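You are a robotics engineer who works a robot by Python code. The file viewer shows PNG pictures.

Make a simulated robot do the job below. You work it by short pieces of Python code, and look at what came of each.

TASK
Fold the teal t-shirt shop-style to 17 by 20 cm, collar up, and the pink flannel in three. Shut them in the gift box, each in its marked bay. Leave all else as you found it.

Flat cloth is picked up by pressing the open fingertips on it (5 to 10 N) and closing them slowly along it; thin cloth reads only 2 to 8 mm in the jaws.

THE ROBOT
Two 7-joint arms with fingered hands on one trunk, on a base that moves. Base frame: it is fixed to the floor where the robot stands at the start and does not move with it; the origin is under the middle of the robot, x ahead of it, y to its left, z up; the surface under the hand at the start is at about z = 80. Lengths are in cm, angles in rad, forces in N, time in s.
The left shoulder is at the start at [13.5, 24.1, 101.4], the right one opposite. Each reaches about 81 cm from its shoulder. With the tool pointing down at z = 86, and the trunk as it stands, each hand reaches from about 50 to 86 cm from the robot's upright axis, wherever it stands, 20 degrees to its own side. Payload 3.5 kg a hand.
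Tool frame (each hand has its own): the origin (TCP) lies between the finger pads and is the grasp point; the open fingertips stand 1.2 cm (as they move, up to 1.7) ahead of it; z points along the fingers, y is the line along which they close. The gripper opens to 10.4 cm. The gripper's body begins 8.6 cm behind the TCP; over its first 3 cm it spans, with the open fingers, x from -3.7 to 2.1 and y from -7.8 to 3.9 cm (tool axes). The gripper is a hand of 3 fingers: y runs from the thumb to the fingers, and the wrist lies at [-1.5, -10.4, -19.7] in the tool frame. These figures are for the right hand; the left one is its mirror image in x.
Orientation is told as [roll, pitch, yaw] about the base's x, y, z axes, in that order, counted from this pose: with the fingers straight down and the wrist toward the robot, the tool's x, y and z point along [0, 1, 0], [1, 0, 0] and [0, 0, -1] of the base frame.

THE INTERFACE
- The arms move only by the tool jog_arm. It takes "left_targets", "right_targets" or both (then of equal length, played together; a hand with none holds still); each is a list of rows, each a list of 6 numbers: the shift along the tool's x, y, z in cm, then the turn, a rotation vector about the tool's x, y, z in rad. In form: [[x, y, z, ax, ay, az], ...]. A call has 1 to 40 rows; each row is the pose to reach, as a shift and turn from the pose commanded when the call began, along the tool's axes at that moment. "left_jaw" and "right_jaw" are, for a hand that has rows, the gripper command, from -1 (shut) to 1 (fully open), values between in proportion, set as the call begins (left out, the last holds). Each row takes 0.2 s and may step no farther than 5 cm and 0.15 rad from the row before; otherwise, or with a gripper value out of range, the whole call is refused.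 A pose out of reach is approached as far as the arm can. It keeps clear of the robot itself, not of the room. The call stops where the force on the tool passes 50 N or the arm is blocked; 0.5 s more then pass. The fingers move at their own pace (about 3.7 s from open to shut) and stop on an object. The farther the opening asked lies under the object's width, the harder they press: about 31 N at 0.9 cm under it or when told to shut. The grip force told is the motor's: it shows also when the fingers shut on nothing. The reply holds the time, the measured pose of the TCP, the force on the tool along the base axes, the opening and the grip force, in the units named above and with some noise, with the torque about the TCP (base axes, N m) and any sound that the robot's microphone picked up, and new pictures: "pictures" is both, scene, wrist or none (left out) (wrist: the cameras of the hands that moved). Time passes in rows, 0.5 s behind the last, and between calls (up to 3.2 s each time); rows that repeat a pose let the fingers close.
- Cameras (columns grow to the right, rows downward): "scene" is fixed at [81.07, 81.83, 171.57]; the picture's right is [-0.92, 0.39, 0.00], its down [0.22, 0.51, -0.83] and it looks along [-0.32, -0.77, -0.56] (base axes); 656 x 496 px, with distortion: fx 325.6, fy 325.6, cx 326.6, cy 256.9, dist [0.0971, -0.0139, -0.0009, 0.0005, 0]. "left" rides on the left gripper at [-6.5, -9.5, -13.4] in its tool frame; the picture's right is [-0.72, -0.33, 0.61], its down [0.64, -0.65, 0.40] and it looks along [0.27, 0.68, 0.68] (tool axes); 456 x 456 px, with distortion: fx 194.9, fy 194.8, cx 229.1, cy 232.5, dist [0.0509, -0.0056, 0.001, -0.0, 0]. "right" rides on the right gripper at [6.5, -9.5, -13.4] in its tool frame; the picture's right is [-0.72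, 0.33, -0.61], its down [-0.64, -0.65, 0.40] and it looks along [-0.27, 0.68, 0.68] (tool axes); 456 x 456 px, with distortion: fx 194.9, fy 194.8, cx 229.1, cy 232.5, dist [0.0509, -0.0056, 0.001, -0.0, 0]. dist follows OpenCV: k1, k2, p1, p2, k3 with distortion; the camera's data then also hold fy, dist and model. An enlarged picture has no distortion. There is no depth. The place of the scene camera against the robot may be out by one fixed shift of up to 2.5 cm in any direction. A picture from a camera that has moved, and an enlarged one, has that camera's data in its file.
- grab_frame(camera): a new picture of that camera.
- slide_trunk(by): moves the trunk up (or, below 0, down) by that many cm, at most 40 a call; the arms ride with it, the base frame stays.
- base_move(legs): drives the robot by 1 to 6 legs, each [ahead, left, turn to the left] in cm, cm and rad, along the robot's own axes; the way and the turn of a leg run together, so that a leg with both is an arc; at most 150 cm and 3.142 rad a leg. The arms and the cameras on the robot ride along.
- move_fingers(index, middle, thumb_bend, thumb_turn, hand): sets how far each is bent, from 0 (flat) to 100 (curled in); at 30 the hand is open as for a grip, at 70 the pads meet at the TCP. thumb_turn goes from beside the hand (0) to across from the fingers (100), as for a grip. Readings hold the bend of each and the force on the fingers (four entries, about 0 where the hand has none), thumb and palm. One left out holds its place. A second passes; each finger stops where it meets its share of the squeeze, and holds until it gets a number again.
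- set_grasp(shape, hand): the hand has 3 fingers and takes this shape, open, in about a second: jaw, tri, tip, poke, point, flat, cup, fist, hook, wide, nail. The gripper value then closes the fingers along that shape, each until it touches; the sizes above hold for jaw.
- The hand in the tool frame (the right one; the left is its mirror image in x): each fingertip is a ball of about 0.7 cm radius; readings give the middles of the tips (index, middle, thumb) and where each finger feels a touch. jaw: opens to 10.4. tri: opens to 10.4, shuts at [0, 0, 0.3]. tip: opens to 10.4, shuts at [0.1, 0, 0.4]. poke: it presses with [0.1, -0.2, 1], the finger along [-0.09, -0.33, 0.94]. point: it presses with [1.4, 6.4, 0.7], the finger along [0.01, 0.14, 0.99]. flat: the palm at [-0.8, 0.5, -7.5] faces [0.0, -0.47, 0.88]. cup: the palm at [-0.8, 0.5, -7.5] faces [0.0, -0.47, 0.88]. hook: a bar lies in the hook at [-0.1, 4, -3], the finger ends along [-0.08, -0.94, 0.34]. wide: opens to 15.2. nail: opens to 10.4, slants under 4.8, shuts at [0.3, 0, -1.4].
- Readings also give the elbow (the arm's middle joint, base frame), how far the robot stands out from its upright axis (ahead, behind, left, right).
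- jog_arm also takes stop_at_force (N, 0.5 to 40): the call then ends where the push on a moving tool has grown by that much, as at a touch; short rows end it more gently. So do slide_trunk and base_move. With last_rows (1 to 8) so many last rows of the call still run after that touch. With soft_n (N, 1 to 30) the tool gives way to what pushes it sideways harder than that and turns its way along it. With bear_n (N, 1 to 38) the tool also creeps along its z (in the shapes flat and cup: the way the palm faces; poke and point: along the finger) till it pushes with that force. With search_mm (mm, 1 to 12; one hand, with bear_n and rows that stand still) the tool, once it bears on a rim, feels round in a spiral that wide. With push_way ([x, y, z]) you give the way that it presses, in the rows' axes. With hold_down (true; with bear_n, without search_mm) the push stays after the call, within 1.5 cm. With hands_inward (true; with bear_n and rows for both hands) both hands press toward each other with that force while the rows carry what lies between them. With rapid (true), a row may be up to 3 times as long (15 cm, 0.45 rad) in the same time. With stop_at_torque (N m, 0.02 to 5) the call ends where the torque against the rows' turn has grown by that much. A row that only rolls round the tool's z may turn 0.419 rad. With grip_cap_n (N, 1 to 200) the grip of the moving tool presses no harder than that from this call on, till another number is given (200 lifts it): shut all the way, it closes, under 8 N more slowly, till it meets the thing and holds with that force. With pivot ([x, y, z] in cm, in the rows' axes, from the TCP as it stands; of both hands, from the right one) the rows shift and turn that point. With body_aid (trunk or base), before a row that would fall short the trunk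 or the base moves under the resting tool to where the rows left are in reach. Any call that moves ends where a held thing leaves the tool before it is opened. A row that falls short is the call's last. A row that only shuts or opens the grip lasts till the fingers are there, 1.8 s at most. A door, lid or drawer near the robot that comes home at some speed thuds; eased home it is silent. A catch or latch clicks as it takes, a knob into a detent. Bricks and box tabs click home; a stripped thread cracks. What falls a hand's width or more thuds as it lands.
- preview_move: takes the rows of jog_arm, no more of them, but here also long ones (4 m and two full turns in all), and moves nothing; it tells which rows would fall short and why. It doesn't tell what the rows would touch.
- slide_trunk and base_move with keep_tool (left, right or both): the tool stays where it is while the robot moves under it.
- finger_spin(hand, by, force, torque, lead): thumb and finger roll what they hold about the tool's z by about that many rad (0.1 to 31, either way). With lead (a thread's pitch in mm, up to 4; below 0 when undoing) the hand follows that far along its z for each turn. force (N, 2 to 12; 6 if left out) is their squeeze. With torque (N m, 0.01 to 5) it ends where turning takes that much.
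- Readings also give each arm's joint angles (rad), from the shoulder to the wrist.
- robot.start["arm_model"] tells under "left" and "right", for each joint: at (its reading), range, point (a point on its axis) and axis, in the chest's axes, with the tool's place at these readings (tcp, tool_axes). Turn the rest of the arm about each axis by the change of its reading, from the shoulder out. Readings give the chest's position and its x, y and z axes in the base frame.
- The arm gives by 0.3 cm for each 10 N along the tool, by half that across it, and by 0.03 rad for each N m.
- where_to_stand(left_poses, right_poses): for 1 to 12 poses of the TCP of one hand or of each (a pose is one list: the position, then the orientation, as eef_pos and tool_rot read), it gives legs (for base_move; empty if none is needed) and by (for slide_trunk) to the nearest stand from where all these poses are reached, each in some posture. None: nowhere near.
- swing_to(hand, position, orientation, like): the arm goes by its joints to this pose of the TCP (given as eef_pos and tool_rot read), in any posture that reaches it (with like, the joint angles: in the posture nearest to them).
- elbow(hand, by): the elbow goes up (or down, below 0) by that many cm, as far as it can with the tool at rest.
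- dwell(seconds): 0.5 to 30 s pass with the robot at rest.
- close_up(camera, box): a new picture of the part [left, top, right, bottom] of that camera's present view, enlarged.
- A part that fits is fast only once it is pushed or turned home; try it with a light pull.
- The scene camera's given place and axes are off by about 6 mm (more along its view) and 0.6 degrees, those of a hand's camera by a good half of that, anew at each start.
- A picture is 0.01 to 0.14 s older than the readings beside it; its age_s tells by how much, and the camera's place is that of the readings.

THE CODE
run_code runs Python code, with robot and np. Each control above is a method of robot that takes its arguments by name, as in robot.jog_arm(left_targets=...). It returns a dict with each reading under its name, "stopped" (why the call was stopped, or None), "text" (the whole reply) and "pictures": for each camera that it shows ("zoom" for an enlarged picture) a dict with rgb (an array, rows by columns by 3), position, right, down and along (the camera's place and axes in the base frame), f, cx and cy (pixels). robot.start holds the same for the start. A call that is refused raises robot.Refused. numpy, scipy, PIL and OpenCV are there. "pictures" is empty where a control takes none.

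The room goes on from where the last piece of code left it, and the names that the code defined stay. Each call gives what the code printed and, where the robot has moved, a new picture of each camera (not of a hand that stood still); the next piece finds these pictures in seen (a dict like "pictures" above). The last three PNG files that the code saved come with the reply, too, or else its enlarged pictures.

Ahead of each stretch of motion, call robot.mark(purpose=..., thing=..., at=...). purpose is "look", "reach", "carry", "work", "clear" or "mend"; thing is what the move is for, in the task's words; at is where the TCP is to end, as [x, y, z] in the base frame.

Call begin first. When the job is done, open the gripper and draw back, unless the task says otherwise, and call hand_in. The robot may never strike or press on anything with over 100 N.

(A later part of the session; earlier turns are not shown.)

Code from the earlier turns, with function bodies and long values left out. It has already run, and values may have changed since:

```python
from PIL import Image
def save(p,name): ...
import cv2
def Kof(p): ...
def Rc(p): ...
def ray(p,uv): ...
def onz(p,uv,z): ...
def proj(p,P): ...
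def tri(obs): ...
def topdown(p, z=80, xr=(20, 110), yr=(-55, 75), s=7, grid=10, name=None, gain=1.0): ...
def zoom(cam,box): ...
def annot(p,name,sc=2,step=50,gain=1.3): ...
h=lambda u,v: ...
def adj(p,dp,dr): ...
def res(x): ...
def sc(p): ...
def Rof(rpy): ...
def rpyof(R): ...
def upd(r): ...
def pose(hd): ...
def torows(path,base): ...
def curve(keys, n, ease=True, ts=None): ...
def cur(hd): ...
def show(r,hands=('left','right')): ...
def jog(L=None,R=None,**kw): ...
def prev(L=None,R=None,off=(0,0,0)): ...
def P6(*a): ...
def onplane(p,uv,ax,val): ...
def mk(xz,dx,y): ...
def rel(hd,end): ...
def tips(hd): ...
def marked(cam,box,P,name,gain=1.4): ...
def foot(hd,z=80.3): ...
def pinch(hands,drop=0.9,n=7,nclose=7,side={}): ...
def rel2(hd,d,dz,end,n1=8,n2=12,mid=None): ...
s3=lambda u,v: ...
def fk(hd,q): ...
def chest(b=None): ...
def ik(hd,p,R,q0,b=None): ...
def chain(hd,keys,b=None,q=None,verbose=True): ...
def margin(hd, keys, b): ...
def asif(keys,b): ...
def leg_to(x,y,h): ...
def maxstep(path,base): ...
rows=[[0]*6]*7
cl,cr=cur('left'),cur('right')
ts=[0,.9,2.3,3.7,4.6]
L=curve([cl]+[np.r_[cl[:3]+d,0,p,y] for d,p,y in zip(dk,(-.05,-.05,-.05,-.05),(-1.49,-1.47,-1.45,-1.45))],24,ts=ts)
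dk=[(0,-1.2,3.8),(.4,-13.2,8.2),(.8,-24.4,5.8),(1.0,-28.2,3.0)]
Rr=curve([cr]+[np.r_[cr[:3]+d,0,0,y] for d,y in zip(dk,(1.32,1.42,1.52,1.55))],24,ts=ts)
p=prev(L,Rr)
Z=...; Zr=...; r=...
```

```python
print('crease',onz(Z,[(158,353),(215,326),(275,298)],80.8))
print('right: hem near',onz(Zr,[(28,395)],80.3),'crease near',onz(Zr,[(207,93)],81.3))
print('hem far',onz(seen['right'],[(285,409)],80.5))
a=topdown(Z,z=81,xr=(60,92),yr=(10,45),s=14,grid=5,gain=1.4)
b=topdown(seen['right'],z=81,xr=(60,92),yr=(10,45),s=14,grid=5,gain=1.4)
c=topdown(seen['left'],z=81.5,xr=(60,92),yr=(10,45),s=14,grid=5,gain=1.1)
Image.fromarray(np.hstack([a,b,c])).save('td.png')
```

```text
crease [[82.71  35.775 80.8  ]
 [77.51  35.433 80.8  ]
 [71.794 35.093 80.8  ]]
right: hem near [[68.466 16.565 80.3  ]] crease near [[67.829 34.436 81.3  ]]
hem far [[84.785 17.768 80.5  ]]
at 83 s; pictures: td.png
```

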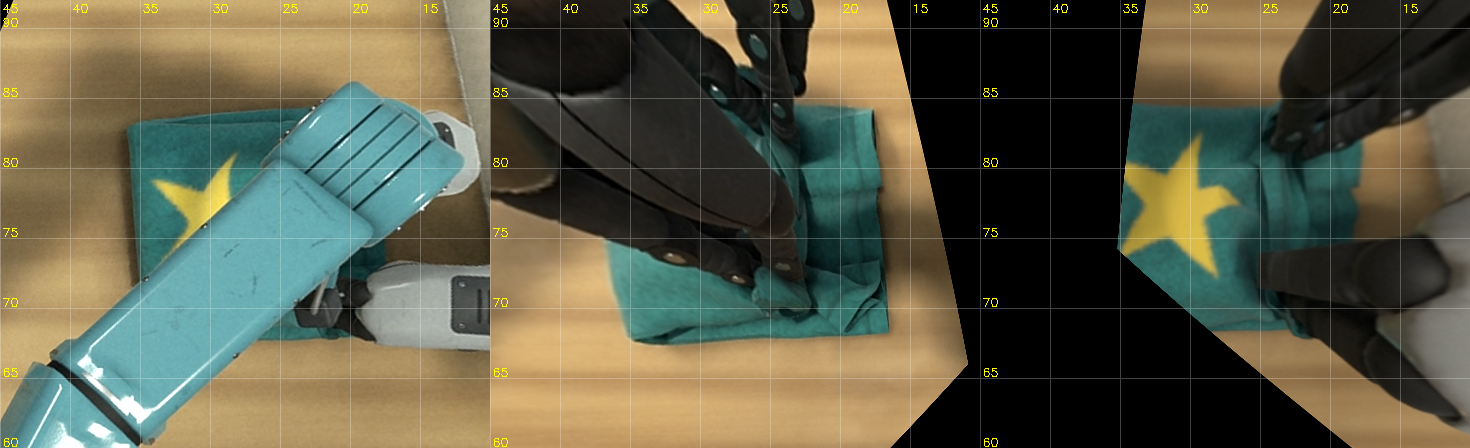

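```python
cl,cr=cur('left'),cur('right')
L=curve([cl,cl+[0,-2.6,-.1,0,-.03,0],cl+[0,-5.8,0,0,-.12,.05]],8,ease=False)
L+=curve([cl+[0,-5.8,0,0,-.12,.05],cl+[-.5,-6.0,3.5,0,-.15,.08],[75,27,94,0,-.05,-1.0],[66,44,97,0,0,-.4]],16)
Rr=curve([cr,cr+[0,-2.6,-.3,0,0,0],cr+[0,-5.8,-.2,0,0,0]],8,ease=False)
Rr+=curve([cr+[0,-5.8,-.2,0,0,0],cr+[-.5,-6.2,3.5,0,0,-.05],[66,15,94,0,0,.85],[62,14,97,0,0,.2]],16)
print(maxstep(Rr,pose('right')),maxstep(L,pose('left')))
p=prev(L,Rr)
if 'every row' in p['text']:
    robot.mark(purpose='clear',thing='teal t-shirt',at=[66,44,97])
    r=jog(L,Rr,left_jaw=-.35,right_jaw=-.35)
    Z=sc(zoom('scene',[220,350,340,450])); Zl=zoom('left',[256,40,456,240]); Zr=zoom('right',[50,100,250,300])
    a=topdown(Z,z=81.3,xr=(60,92),yr=(10,45),s=14,grid=5,gain=1.4)
    b=topdown(Zr,z=81.3,xr=(60,92),yr=(10,45),s=14,grid=5,gain=1.4)
    c=topdown(Zl,z=81.3,xr=(60,92),yr=(10,45),s=14,grid=5,gain=1.1)
    Image.fromarray(np.hstack([a,b,c])).save('td.png'); save(Z,'z.png'); Image.fromarray(np.hstack([Zl['rgb'],Zr['rgb']])).save('l.png')
```

```text
(np.float64(1.6778240372342965), 0.12353381359969244) (np.float64(2.988639597875401), 0.09524515863137793)
every row is in reach
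left fingertips at the last pose, as now bent (base frame): [[66.5, 43.0, 96.5], [66.9, 44.8, 96.8], [65.5, 44.1, 96.7]]
right fingertips at the last pose, as now bent (base frame): [[62.0, 14.5, 96.6], [62.5, 13.0, 96.5], [60.7, 13.7, 96.7]]
t 91.9 stopped None
  left [66.06 44.   97.06] [ 0.002  0.005 -0.405] F [ 0.5 -0.6 -0.1] w 3.64 g 0.1 ff [0.1, 0.1, 0.0, 0.1, 0.0, 0.0]
  right [62.05 13.9  97.  ] [ 0.002 -0.002  0.202] F [ 0.  -0.3 -0.6] w 3.43 g 0.0 ff [0.0, 0.0, 0.0, 0.0, 0.1, 0.1]
at 92 s; pictures: scene, right, left, td.png, z.png, l.png
```

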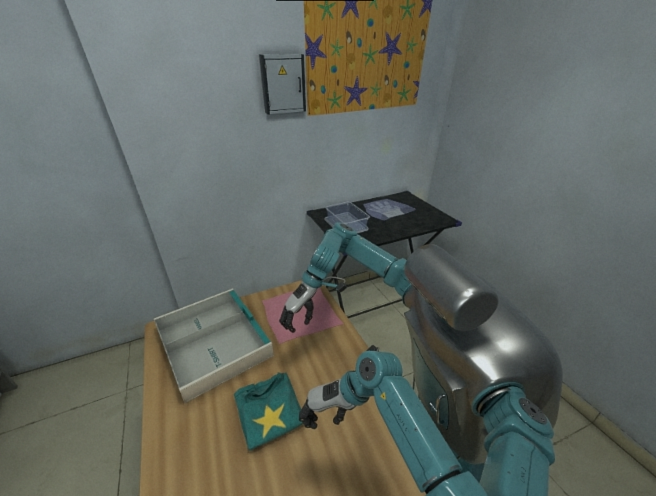

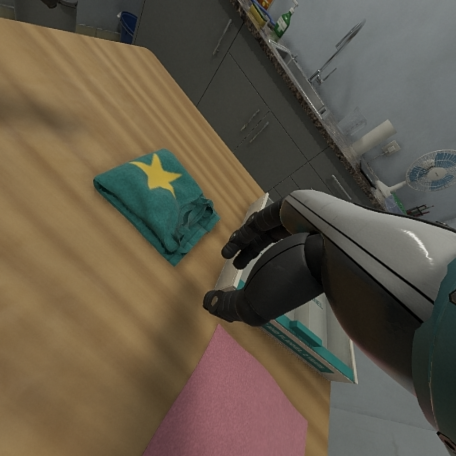

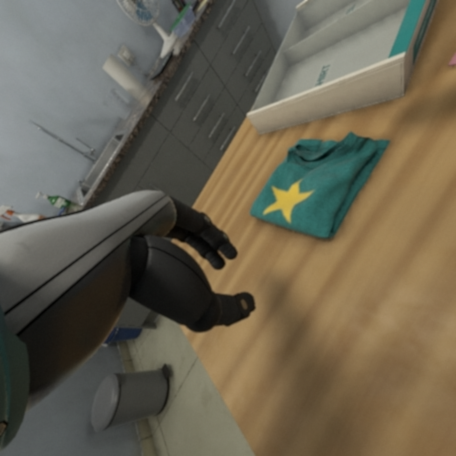

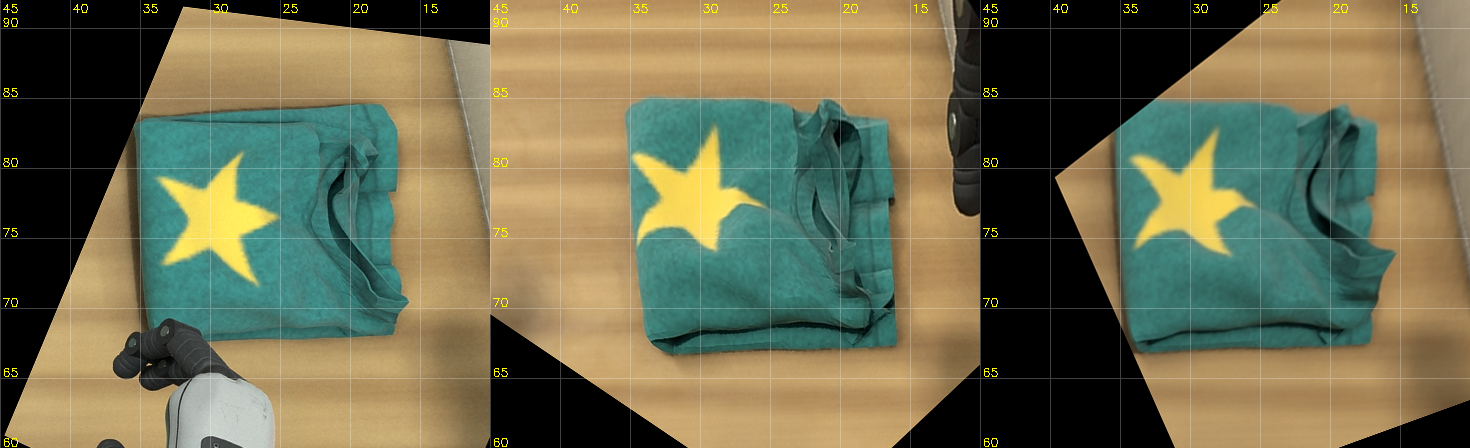

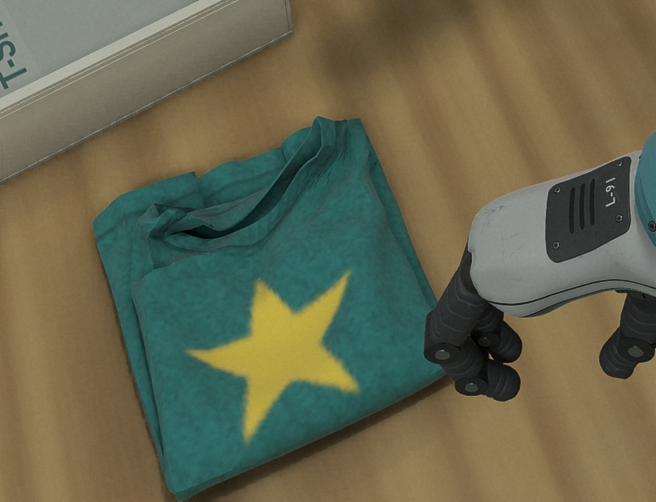

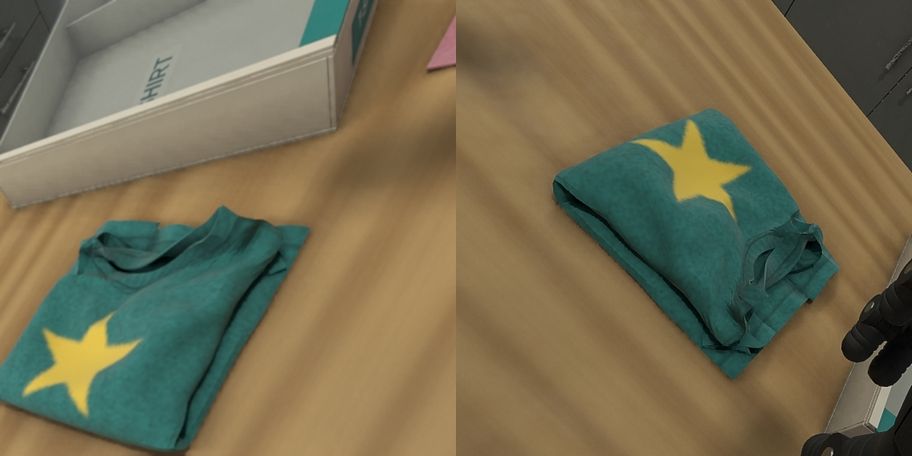

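```python
def around(cam,P,half):
    p=robot.grab_frame(camera=cam)['pictures'][cam]
    if cam=='scene': p=sc(p)
    u,v=proj(p,P)[0];H,W=p['rgb'].shape[:2]
    u=np.clip(u,half,W-half);v=np.clip(v,half,H-half)
    Z=zoom(cam,[int(u-half),int(v-half),int(u+half),int(v+half)])
    return sc(Z) if cam=='scene' else Z
ims=[around('scene',[98,13.5,85.5],22),around('scene',[105,-19.6,85.5],22),around('scene',[70.3,7.5,85.5],22),around('right',[76,-24,85.5],30),around('right',[74,-8,86],34),around('left',[98,13.5,85.5],30)]
t=[cv2.resize(np.clip(z['rgb']*1.3,0,255).astype(np.uint8),(620,470) if z['rgb'].shape[1]>500 else (470,470)) for z in ims]
t=[x[:,(x.shape[1]-470)//2:(x.shape[1]-470)//2+470] for x in t]
Image.fromarray(np.vstack([np.hstack(t[:3]),np.hstack(t[3:])])).save('m.png')
```

```text
at 92 s; pictures: m.png
```

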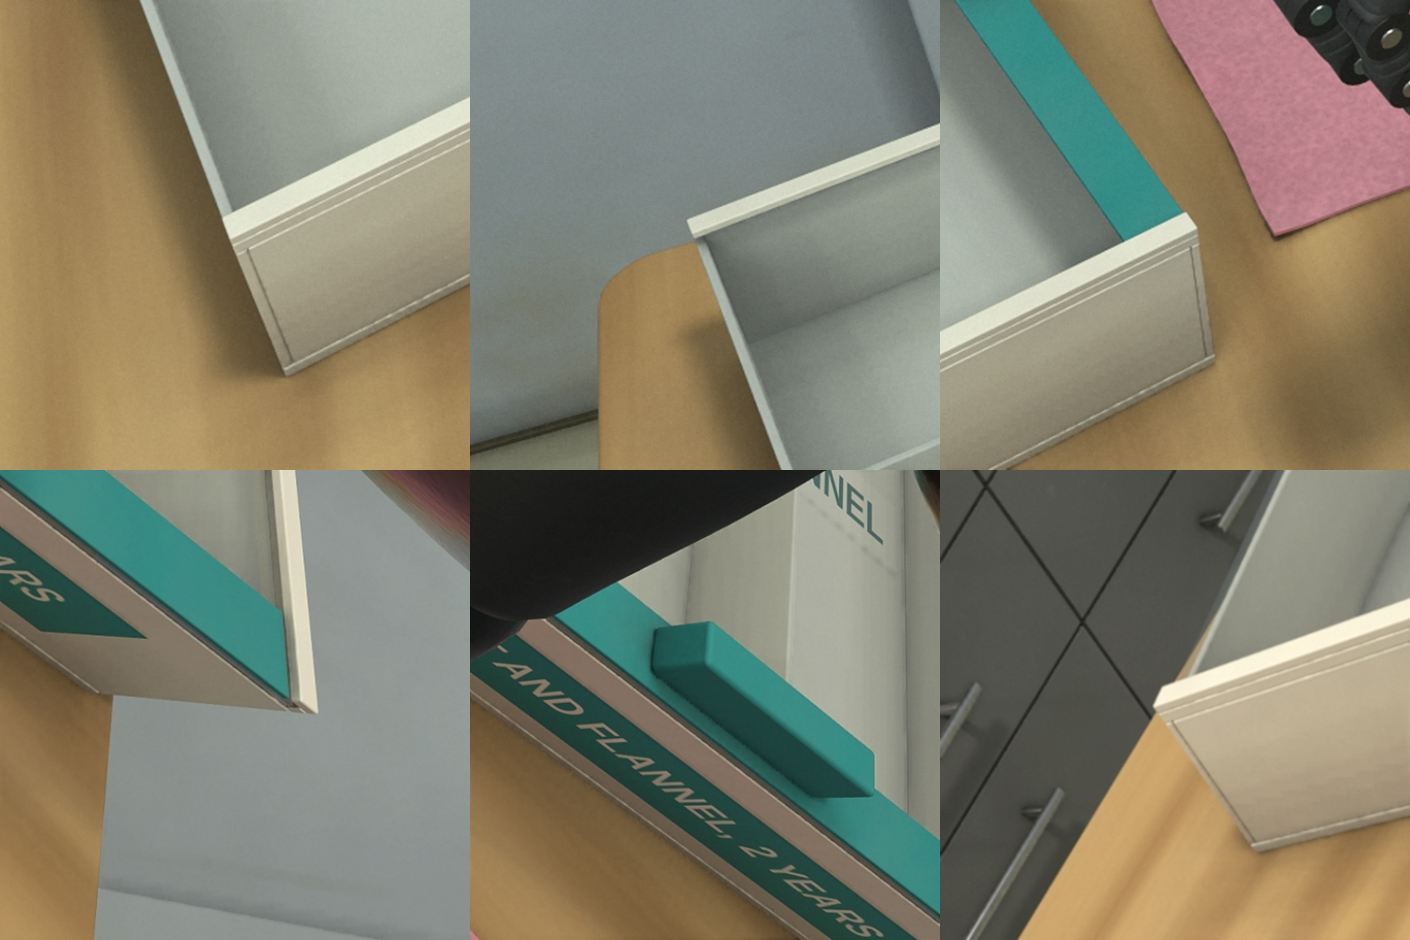

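```python
KL=[[49.9,1.3,81.3,0,0,0],[49.9,1.3,99,0,0,0],[60,1.3,89,0,0,0],[51.5,1.3,82.3,0,0,0]]
KR=[[49.9,-18.8,81.3,0,0,0],[49.9,-18.8,99,0,0,0],[60,-18.8,89,0,0,0],[51.5,-18.8,82.3,0,0,0]]
b=(2,-5,0)
print('  L',margin('left',KL,b)); print('  R',margin('right',KR,b))
p=prev(asif(KL,b),asif(KR,b))
if 'every row' in p['text']:
    robot.mark(purpose='reach',thing='pink flannel',at=[55,-22.6,97])
    r=upd(robot.base_move(legs=[leg_to(*b)])); show(r); print(r['robot x, y, heading'])
```

```text
L [(np.float64(0.0), 28.9, 0.21), (np.float64(0.0), 33.7, 0.25), (np.float64(0.0), 38.4, 0.5), (np.float64(0.0), 30.3, 0.26)]
  R [(np.float64(0.0), 25.5, 0.08), (np.float64(0.0), 30.8, 0.23), (np.float64(0.0), 35.9, 0.49), (np.float64(0.0), 27.0, 0.14)]
every row is in reach
left fingertips at the last pose, as now bent (base frame): [[65.0, 36.9, 81.9], [65.3, 38.5, 81.9], [60.2, 38.3, 82.0]]
right fingertips at the last pose, as now bent (base frame): [[61.5, 18.4, 81.9], [61.2, 16.8, 81.9], [56.6, 18.7, 82.0]]
t 94.5 stopped None
  left [54.03  8.58 97.08] [ 0.003  0.005 -0.222] F [ 0.3  0.1 -0.4] w 3.64 g 0.1 ff [0.0, 0.0, 0.1, 0.1, 0.0, 0.0]
  right [ 55.56 -21.71  97.  ] [ 0.003 -0.004  0.387] F [-0.2 -0.2  0.1] w 3.43 g 0.0 ff [0.1, 0.0, 0.0, 0.0, 0.0, 0.0]
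[2.0, -4.96, 0.012]
at 94 s; pictures: scene, right, left
```

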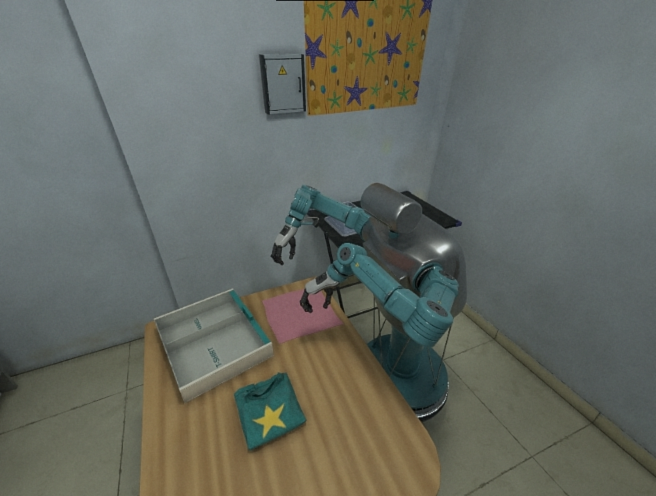

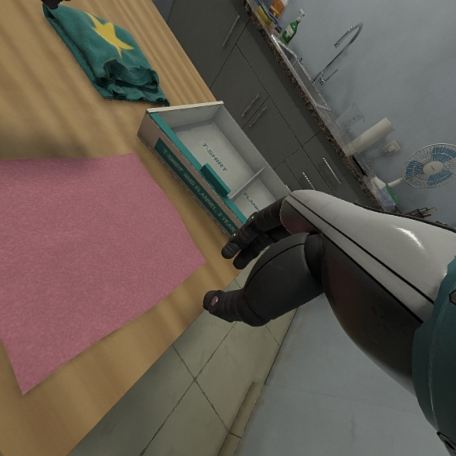

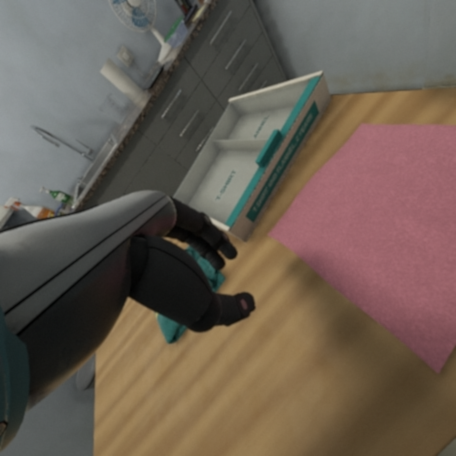

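```python
b=topdown(seen['right'],z=80.15,xr=(36,74),yr=(-28,10),s=15,grid=5,gain=1.3)
c=topdown(seen['left'],z=80.15,xr=(36,74),yr=(-28,10),s=15,grid=5,gain=1.0)
Image.fromarray(np.hstack([b,c])).save('td.png')
ZBr=zoom('right',[130,90,300,260]); ZBl=zoom('left',[165,65,345,245]); ZP=zoom('right',[30,0,180,150])
Image.fromarray(np.clip(cv2.resize(np.hstack([ZBr['rgb']*1.3,ZBl['rgb']*1.0]),None,fx=1.6,fy=1.6,interpolation=cv2.INTER_CUBIC),0,255).astype(np.uint8)).save('m.png'); save(ZP,'p.png')
```

```text
at 94 s; pictures: td.png, m.png, p.png
```

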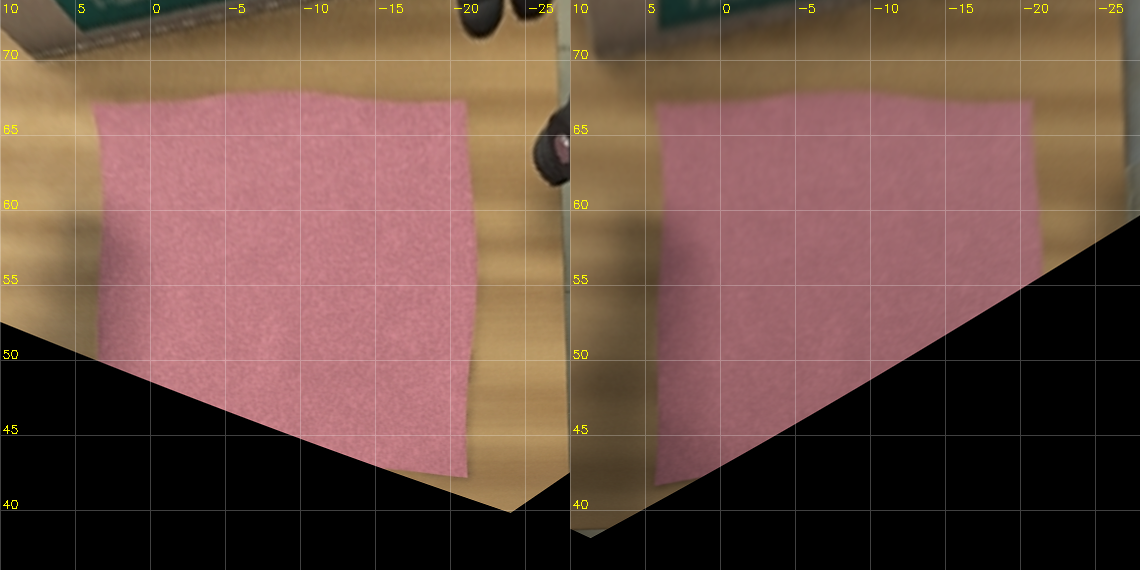

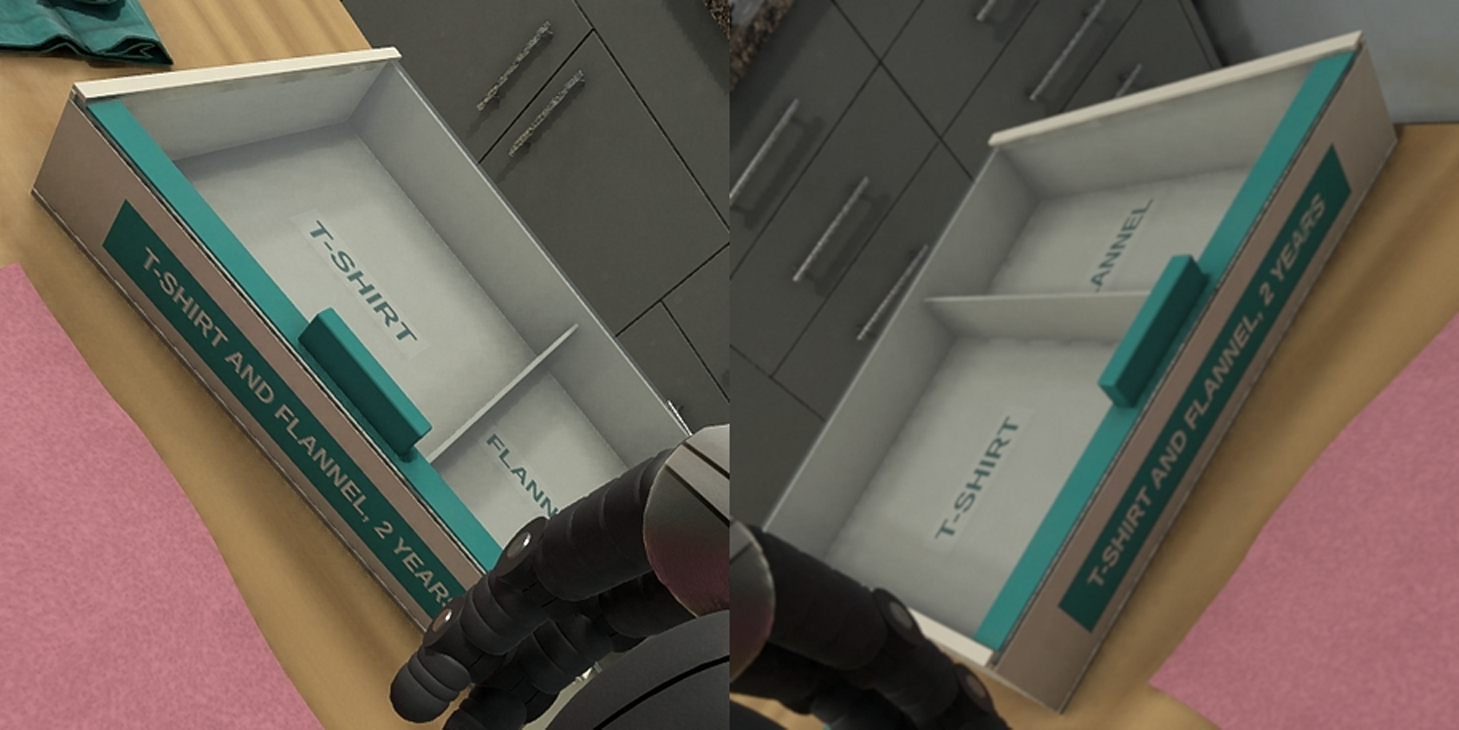

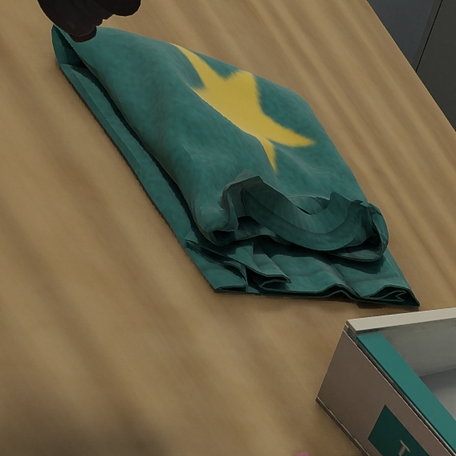

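```python
L=curve([cur('left'),[50.4,1.8,86,0,0,-.02],[50.1,1.2,82.2,0,-.008,0]],10)
Rr=curve([cur('right'),[50.5,-19.1,86,0,0,.04],[50.2,-18.9,82.2,0,-.012,0]],10)
p=prev(L,Rr)
if 'every row' in p['text']:
    robot.mark(purpose='reach',thing='pink flannel',at=[50.1,1.2,81.2])
    r=jog(L,Rr); print(r['left_ft_torque'],r['right_ft_torque'])
    rows=[[0,0,z,0,0,0] for z in (.5,.85,.95,.95,.95)]
    r=upd(robot.jog_arm(left_targets=rows,right_targets=rows,bear_n=7)); show(r); print(r['left_ft_torque'],r['right_ft_torque']); print(tips('left'),tips('right'))
```

```text
every row is in reach
left fingertips at the last pose, as now bent (base frame): [[52.5, 0.7, 81.8], [52.5, 2.4, 81.8], [47.6, 1.3, 81.9]]
right fingertips at the last pose, as now bent (base frame): [[52.6, -18.2, 81.8], [52.6, -19.9, 81.8], [47.7, -18.8, 81.9]]
t 96.8 stopped None
  left [50.11  1.27 82.13] [ 0.002 -0.005 -0.005] F [0.3 0.1 0.1] w 3.64 g 0.0 ff [0.0, 0.0, 0.0, 0.1, 0.0, 0.0]
  right [ 50.14 -18.83  82.22] [-0.003 -0.009  0.   ] F [0.6 0.  0. ] w 3.43 g 0.0 ff [0.0, 0.0, 0.0, 0.0, 0.0, 0.0]
[0.0, 0.05, 0.01] [0.02, 0.07, 0.0]
t 98.4 stopped None
  left [50.16  1.29 81.08] [ 0.    -0.011  0.003] F [0.7 0.  5.2] w 2.73 g 2.1 ff [0.0, 0.0, 0.0, 0.1, 0.0, 0.0]
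  right [ 50.17 -18.77  81.26] [-0.002 -0.007  0.002] F [-0.5 -1.7  7.1] w 3.6 g 1.6 ff [0.1, 0.1, 0.1, 0.0, 0.0, 0.1]
[0.02, 0.01, 0.02] [0.02, 0.16, 0.03]
[[51.855  0.665 80.819]
 [52.17   2.436 80.752]
 [48.602  1.205 80.943]] [[ 52.551 -18.196  80.916]
 [ 52.645 -19.776  80.859]
 [ 47.682 -18.886  80.953]]
at 98 s; pictures: scene, right, left
```

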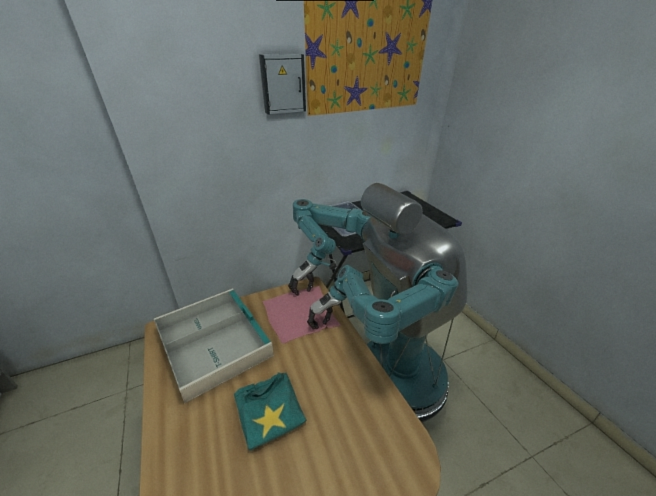

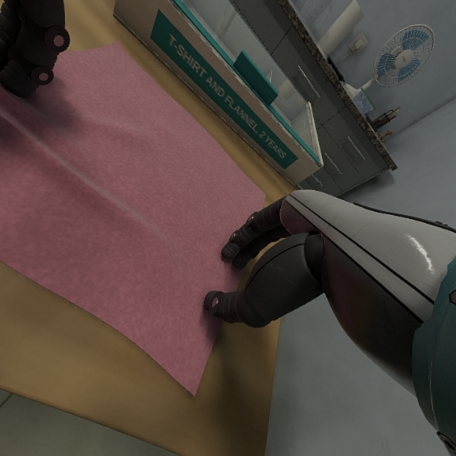

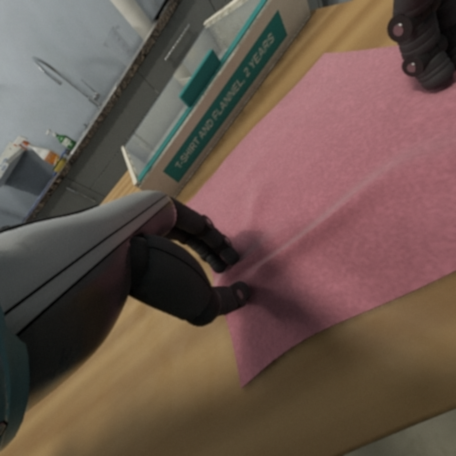

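```python
robot.mark(purpose='work',thing='pink flannel',at=[50.1,1.2,81.2])
rows=[[0]*6]*7
r=upd(robot.jog_arm(left_targets=rows,right_targets=rows,bear_n=7,left_jaw=-1,right_jaw=-1)); show(r); print(tips('left'),tips('right'))
Zl=zoom('left',[190,200,370,380]); Zr=zoom('right',[110,200,290,380])
```

```text
t 100.9 stopped None
  left [50.13  1.22 81.2 ] [-0.002 -0.011  0.003] F [ 0.  -0.4  6.5] w 0.53 g 31.3 ff [0.0, 0.1, 0.0, 0.0, 0.0, 0.0]
  right [ 50.16 -18.76  81.22] [ 0.    -0.014  0.002] F [-0.7 -0.4  7.3] w 0.59 g 30.9 ff [0.0, 0.0, 0.0, 0.0, 0.0, 0.1]
[[51.147  0.612 80.762]
 [50.687  2.202 81.224]
 [49.821  0.939 81.207]] [[ 51.163 -18.208  80.954]
 [ 50.876 -19.719  80.92 ]
 [ 49.708 -18.491  81.304]]
at 101 s; pictures: scene, right, left, 175_zoom.png, 176_zoom.png
```

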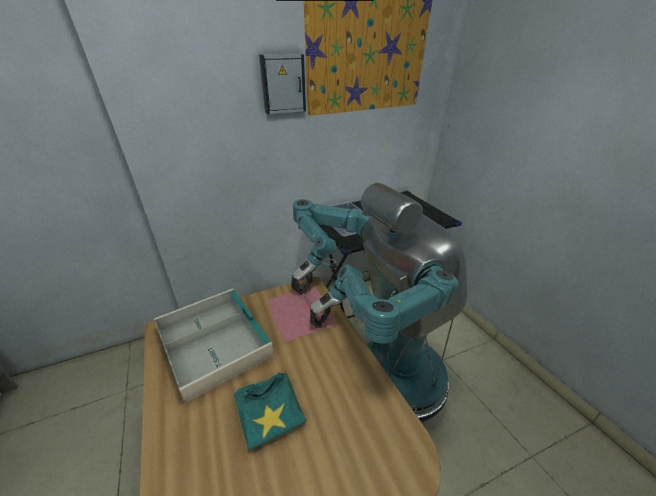

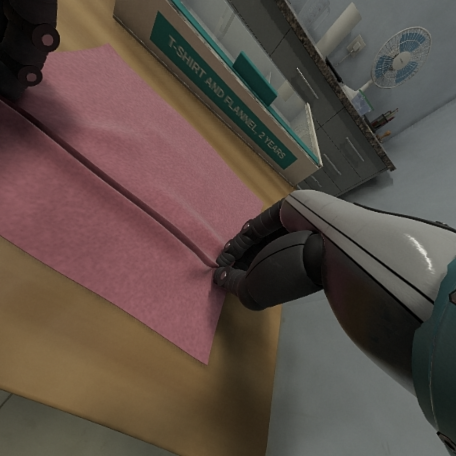

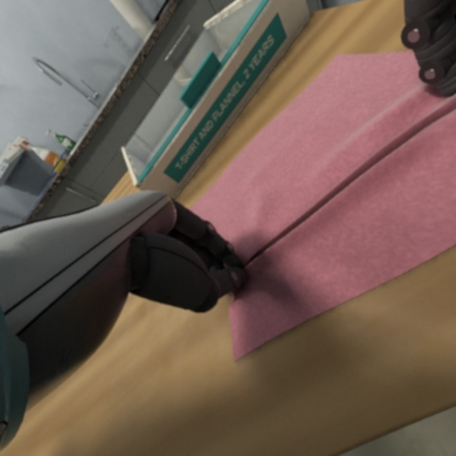

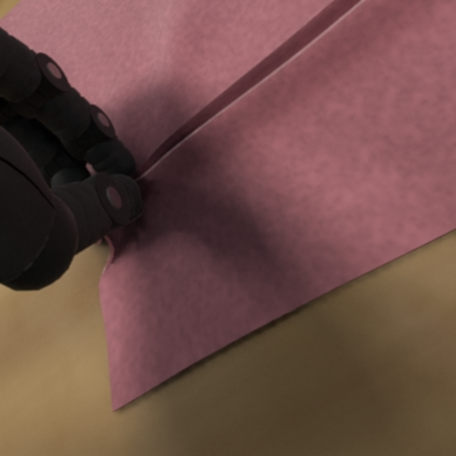

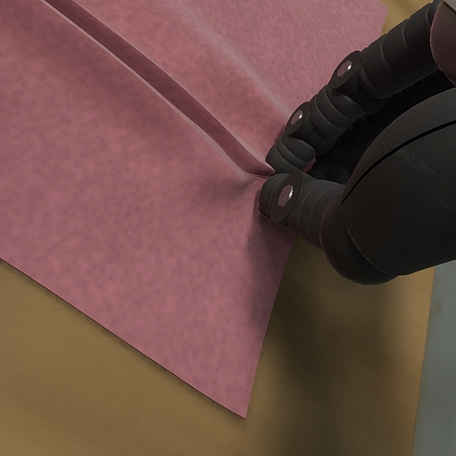

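```python
cl,cr=cur('left'),cur('right')
L=curve([cl,[50.6,1.3,89,0,0,0],[49.6,1.35,99.3,0,0,0]],14)
Rr=curve([cr,[50.6,-18.8,89,0,0,0],[49.6,-18.9,99.3,0,0,0]],14)
robot.mark(purpose='work',thing='pink flannel',at=[49.6,1.35,99.3])
r=jog(L,Rr)
Z=sc(zoom('scene',[260,250,380,350])); Zl=zoom('left',[216,180,456,420]); Zr=zoom('right',[0,160,260,420])
```

```text
t 104.3 stopped None
  left [49.63  1.34 98.98] [ 0.003  0.002 -0.005] F [ 0.1 -2.6 -0.5] w 0.45 g 31.2 ff [0.0, 0.0, 0.1, 0.1, 0.0, 0.0]
  right [ 49.71 -18.88  99.02] [ 0.    -0.002  0.   ] F [0.2 2.4 0. ] w 0.14 g 31.0 ff [0.0, 0.0, 0.0, 0.0, 0.0, 0.0]
at 105 s; pictures: scene, right, left, 179_zoom.png, 180_zoom.png, 181_zoom.png
```

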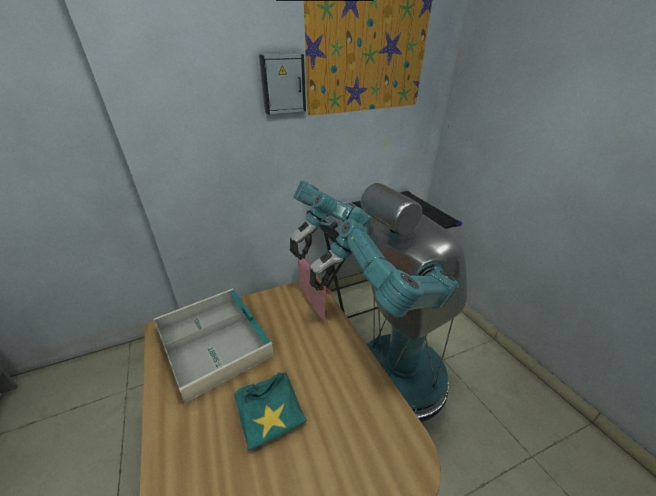

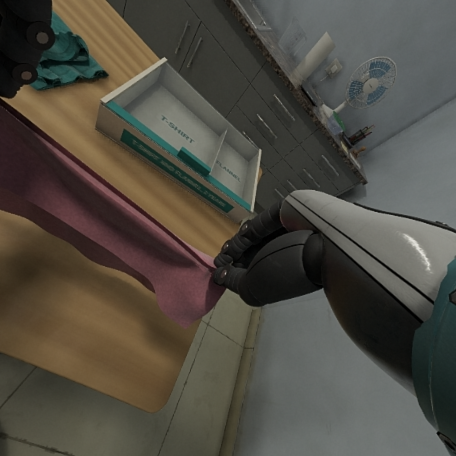

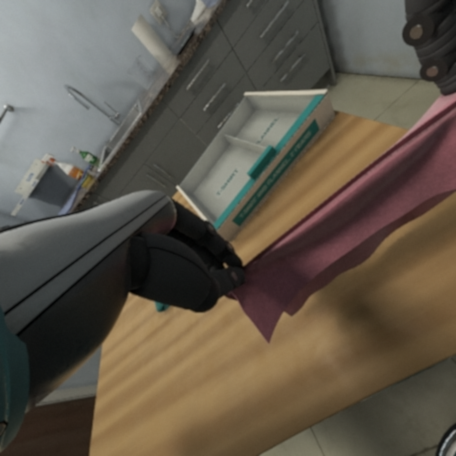

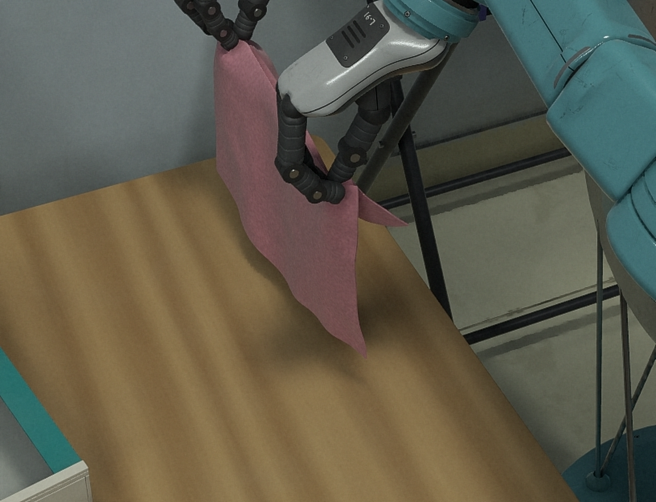

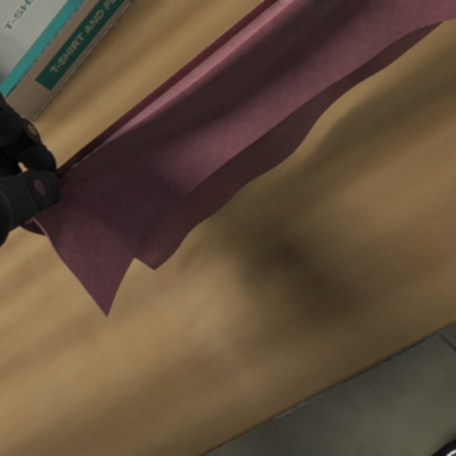

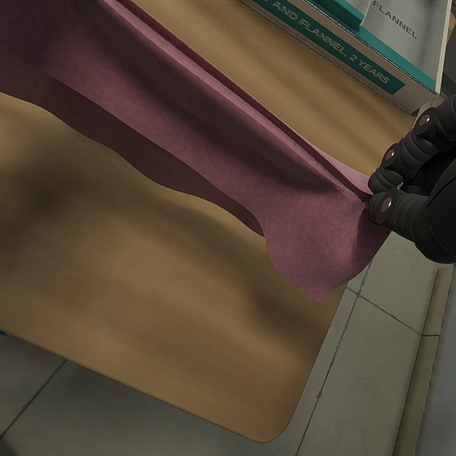

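```python
print('bottom left',tri([(Z,(366,355)),(Zl,(157,268))]))
print('flap left',tri([(Z,(408,225)),(Zl,(107,316))]))
print('bottom right on x=50',onplane(Z,[(217,172),(245,232),(300,300)],0,50),onplane(Z,[(217,172)],1,-21.2))
print('flap right on z=92.5,93.5',onz(Zr,[(320,302)],92.5),onz(Zr,[(320,302)],93.5))
# flap edge in the middle, seen by both hand cameras
for z in (91,92,93,94):
    print(z,onz(Zr,[(45,73),(130,135),(200,180)],z)[:,:2].round(1).tolist(),onz(Zl,[(190,195),(290,115),(400,40)],z)[:,:2].round(1).tolist())
```

```text
bottom left (array([48.119,  3.183, 83.645]), [0.06581139416260841, 0.06581139416262004])
flap left (array([44.655,  2.991, 94.798]), [0.09316763517572411, 0.09316763517573587])
bottom right on x=50 [[ 50.    -26.103  79.683]
 [ 50.    -18.774  78.598]
 [ 50.     -5.387  82.36 ]] [[ 51.413 -21.2    83.752]]
flap right on z=92.5,93.5 [[ 46.058 -20.743  92.5  ]] [[ 45.762 -20.321  93.5  ]]
91 [[48.3, -2.7], [48.2, -7.4], [48.4, -11.5]] [[48.2, -2.7], [48.6, -9.0], [48.5, -14.6]]
92 [[48.0, -3.2], [47.8, -7.6], [48.0, -11.6]] [[47.9, -2.8], [48.2, -8.8], [48.1, -14.1]]
93 [[47.6, -3.6], [47.5, -7.9], [47.6, -11.6]] [[47.5, -2.9], [47.9, -8.6], [47.8, -13.7]]
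94 [[47.2, -4.1], [47.1, -8.1], [47.2, -11.7]] [[47.1, -3.0], [47.5, -8.5], [47.4, -13.2]]
at 105 s; pictures: none, as the robot has not moved
```

```python
def mk(ks,y,dx=0): return [[x+dx,y,z,0,p,0] for x,z,p in ks]
ks=[(53.0,97.6,-.2),(56.5,94.9,-.38),(60.5,91.7,-.48),(64.5,88.6,-.5)]
L=curve([cur('left')]+mk(ks,1.22),18)
Rr=curve([cur('right')]+mk(ks,-18.78),18)
ks2=[(62.5,86,-.5),(58.0,82.6,-.5)]
p=prev(L+[P6(*k) for k in mk(ks2,1.22)],Rr+[P6(*k) for k in mk(ks2,-18.78)])
if 'every row' in p['text']:
    robot.mark(purpose='work',thing='pink flannel',at=[64.5,1.22,88.6])
    r=jog(L,Rr)
    Z=sc(zoom('scene',[240,270,340,350])); Zl=zoom('left',[216,180,456,420]); Zr=zoom('right',[0,160,260,420])
```

```text
every row is in reach
left fingertips at the last pose, as now bent (base frame): [[59.1, 0.7, 82.7], [58.5, 2.3, 82.7], [57.7, 1.0, 82.4]]
right fingertips at the last pose, as now bent (base frame): [[58.9, -18.1, 82.6], [58.6, -19.8, 82.5], [57.7, -18.6, 82.3]]
t 110.2 stopped None
  left [64.43  1.26 88.6 ] [-0.005 -0.497  0.002] F [-1.  -3.4  0.7] w 0.0 g 31.0 ff [0.0, 0.1, 0.0, 0.0, 0.0, 0.1]
  right [ 64.38 -18.84  88.5 ] [ 0.002 -0.494 -0.002] F [ 0.   1.4 -0.1] w 0.14 g 31.0 ff [0.0, 0.1, 0.0, 0.0, 0.0, 0.0]
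at 110 s; pictures: scene, right, left, 185_zoom.png, 186_zoom.png, 187_zoom.png
```

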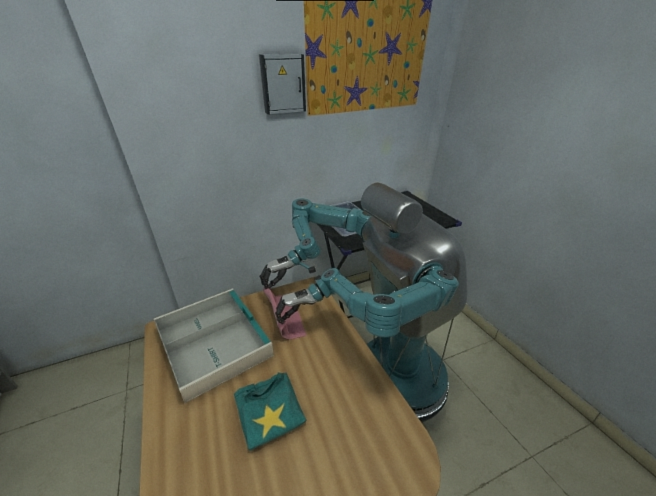

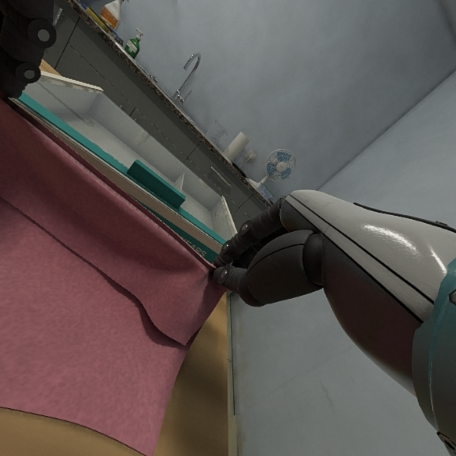

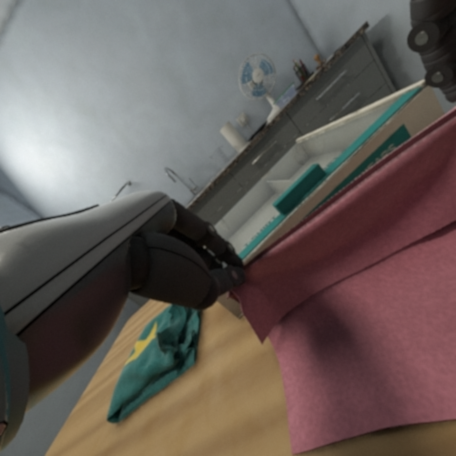

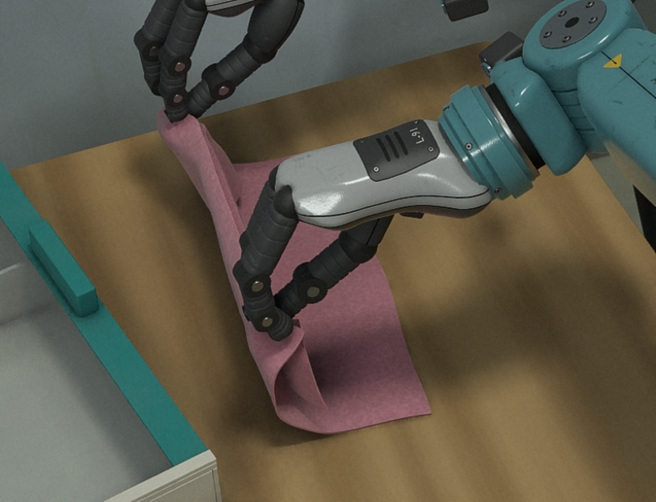

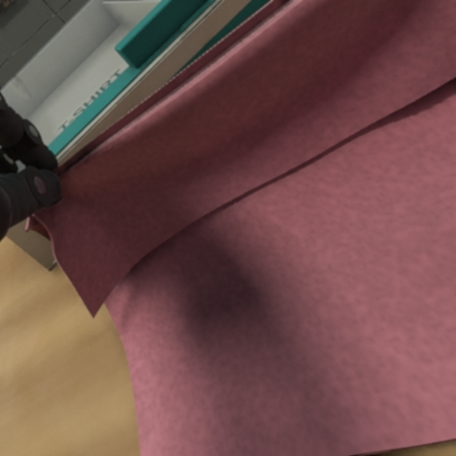

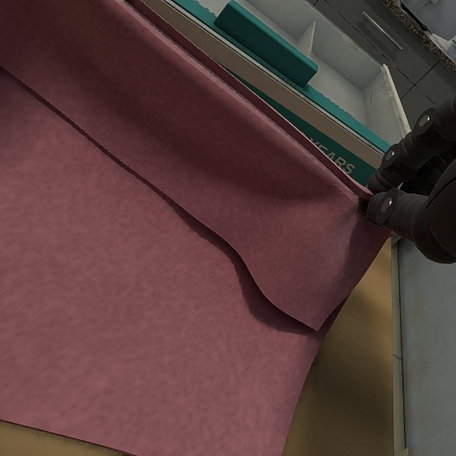

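```python
print('flap left',tri([(Z,(327,407)),(Zl,(94,316))]))
print('A corner',tri([(Z,(431,414)),(seen['left'],(294,454))]),onz(Z,[(431,414),(400,325),(380,262)],80.15))
print('A edge right',onz(seen['right'],[(152,455),(80,425),(0,407)],80.15),'left',onz(seen['left'],[(294,454),(380,430),(455,419)],80.15))
for z in (81.5,82,82.5,83):
    print(z,onz(Zr,[(5,70),(130,168),(230,245),(318,331)],z)[:,:2].round(1).tolist(),onz(Zl,[(190,228),(300,170),(450,85)],z)[:,:2].round(1).tolist())
```

```text
flap left (array([62.531,  3.524, 82.43 ]), [0.19226676212522853, 0.19226676212523555])
A corner (array([56.642,  4.145, 80.087]), [0.13819983970684221, 0.1381998397068569]) [[56.778  4.125 80.15 ]
 [56.116 -3.32  80.15 ]
 [55.494 -9.006 80.15 ]]
A edge right [[ 56.04  -20.917  80.15 ]
 [ 56.038 -16.176  80.15 ]
 [ 55.663 -12.453  80.15 ]] left [[56.483  4.155 80.15 ]
 [56.06  -1.371 80.15 ]
 [55.567 -4.687 80.15 ]]
81.5 [[64.9, -2.5], [64.2, -8.9], [63.6, -14.7], [62.1, -20.7]] [[64.5, -2.1], [63.8, -7.4], [63.4, -13.2]]
82 [[64.4, -2.9], [63.7, -9.1], [63.1, -14.6], [61.7, -20.4]] [[64.0, -2.2], [63.3, -7.3], [62.9, -12.9]]
82.5 [[63.8, -3.2], [63.2, -9.2], [62.6, -14.5], [61.3, -20.1]] [[63.5, -2.3], [62.9, -7.2], [62.4, -12.6]]
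83 [[63.3, -3.5], [62.7, -9.3], [62.2, -14.5], [60.8, -19.8]] [[63.0, -2.4], [62.4, -7.1], [61.9, -12.4]]
at 110 s; pictures: none, as the robot has not moved
```

```python
ks=[(64.3,86.9,-.5),(62.6,85.9,-.52),(59.8,84.4,-.55),(57.7,82.5,-.55)]
L=curve([cur('left')]+mk(ks,1.2,.25),15)
Rr=curve([cur('right')]+mk(ks,-18.8,-.05),15)
p=prev(L,Rr)
if 'every row' in p['text']:
    robot.mark(purpose='work',thing='pink flannel',at=[57.95,1.2,82.5])
    r=jog(L,Rr)
    Z=sc(zoom('scene',[240,270,340,350])); Zl=zoom('left',[216,180,456,420]); Zr=zoom('right',[0,160,260,420])
```

```text
every row is in reach
left fingertips at the last pose, as now bent (base frame): [[59.1, 0.6, 82.6], [58.3, 2.3, 82.4], [57.9, 0.9, 82.3]]
right fingertips at the last pose, as now bent (base frame): [[58.6, -18.1, 82.6], [58.4, -19.8, 82.6], [57.5, -18.7, 82.2]]
t 113.6 stopped None
  left [58.03  1.23 82.48] [ 0.005 -0.548 -0.005] F [-0.5 -2.7  0.4] w 0.0 g 31.6 ff [0.1, 0.0, 0.0, 0.0, 0.0, 0.0]
  right [ 57.67 -18.79  82.5 ] [ 0.    -0.548 -0.002] F [0.3 1.2 0.6] w 0.14 g 31.2 ff [0.0, 0.1, 0.0, 0.0, 0.0, 0.1]
at 114 s; pictures: scene, right, left, 191_zoom.png, 192_zoom.png, 193_zoom.png
```

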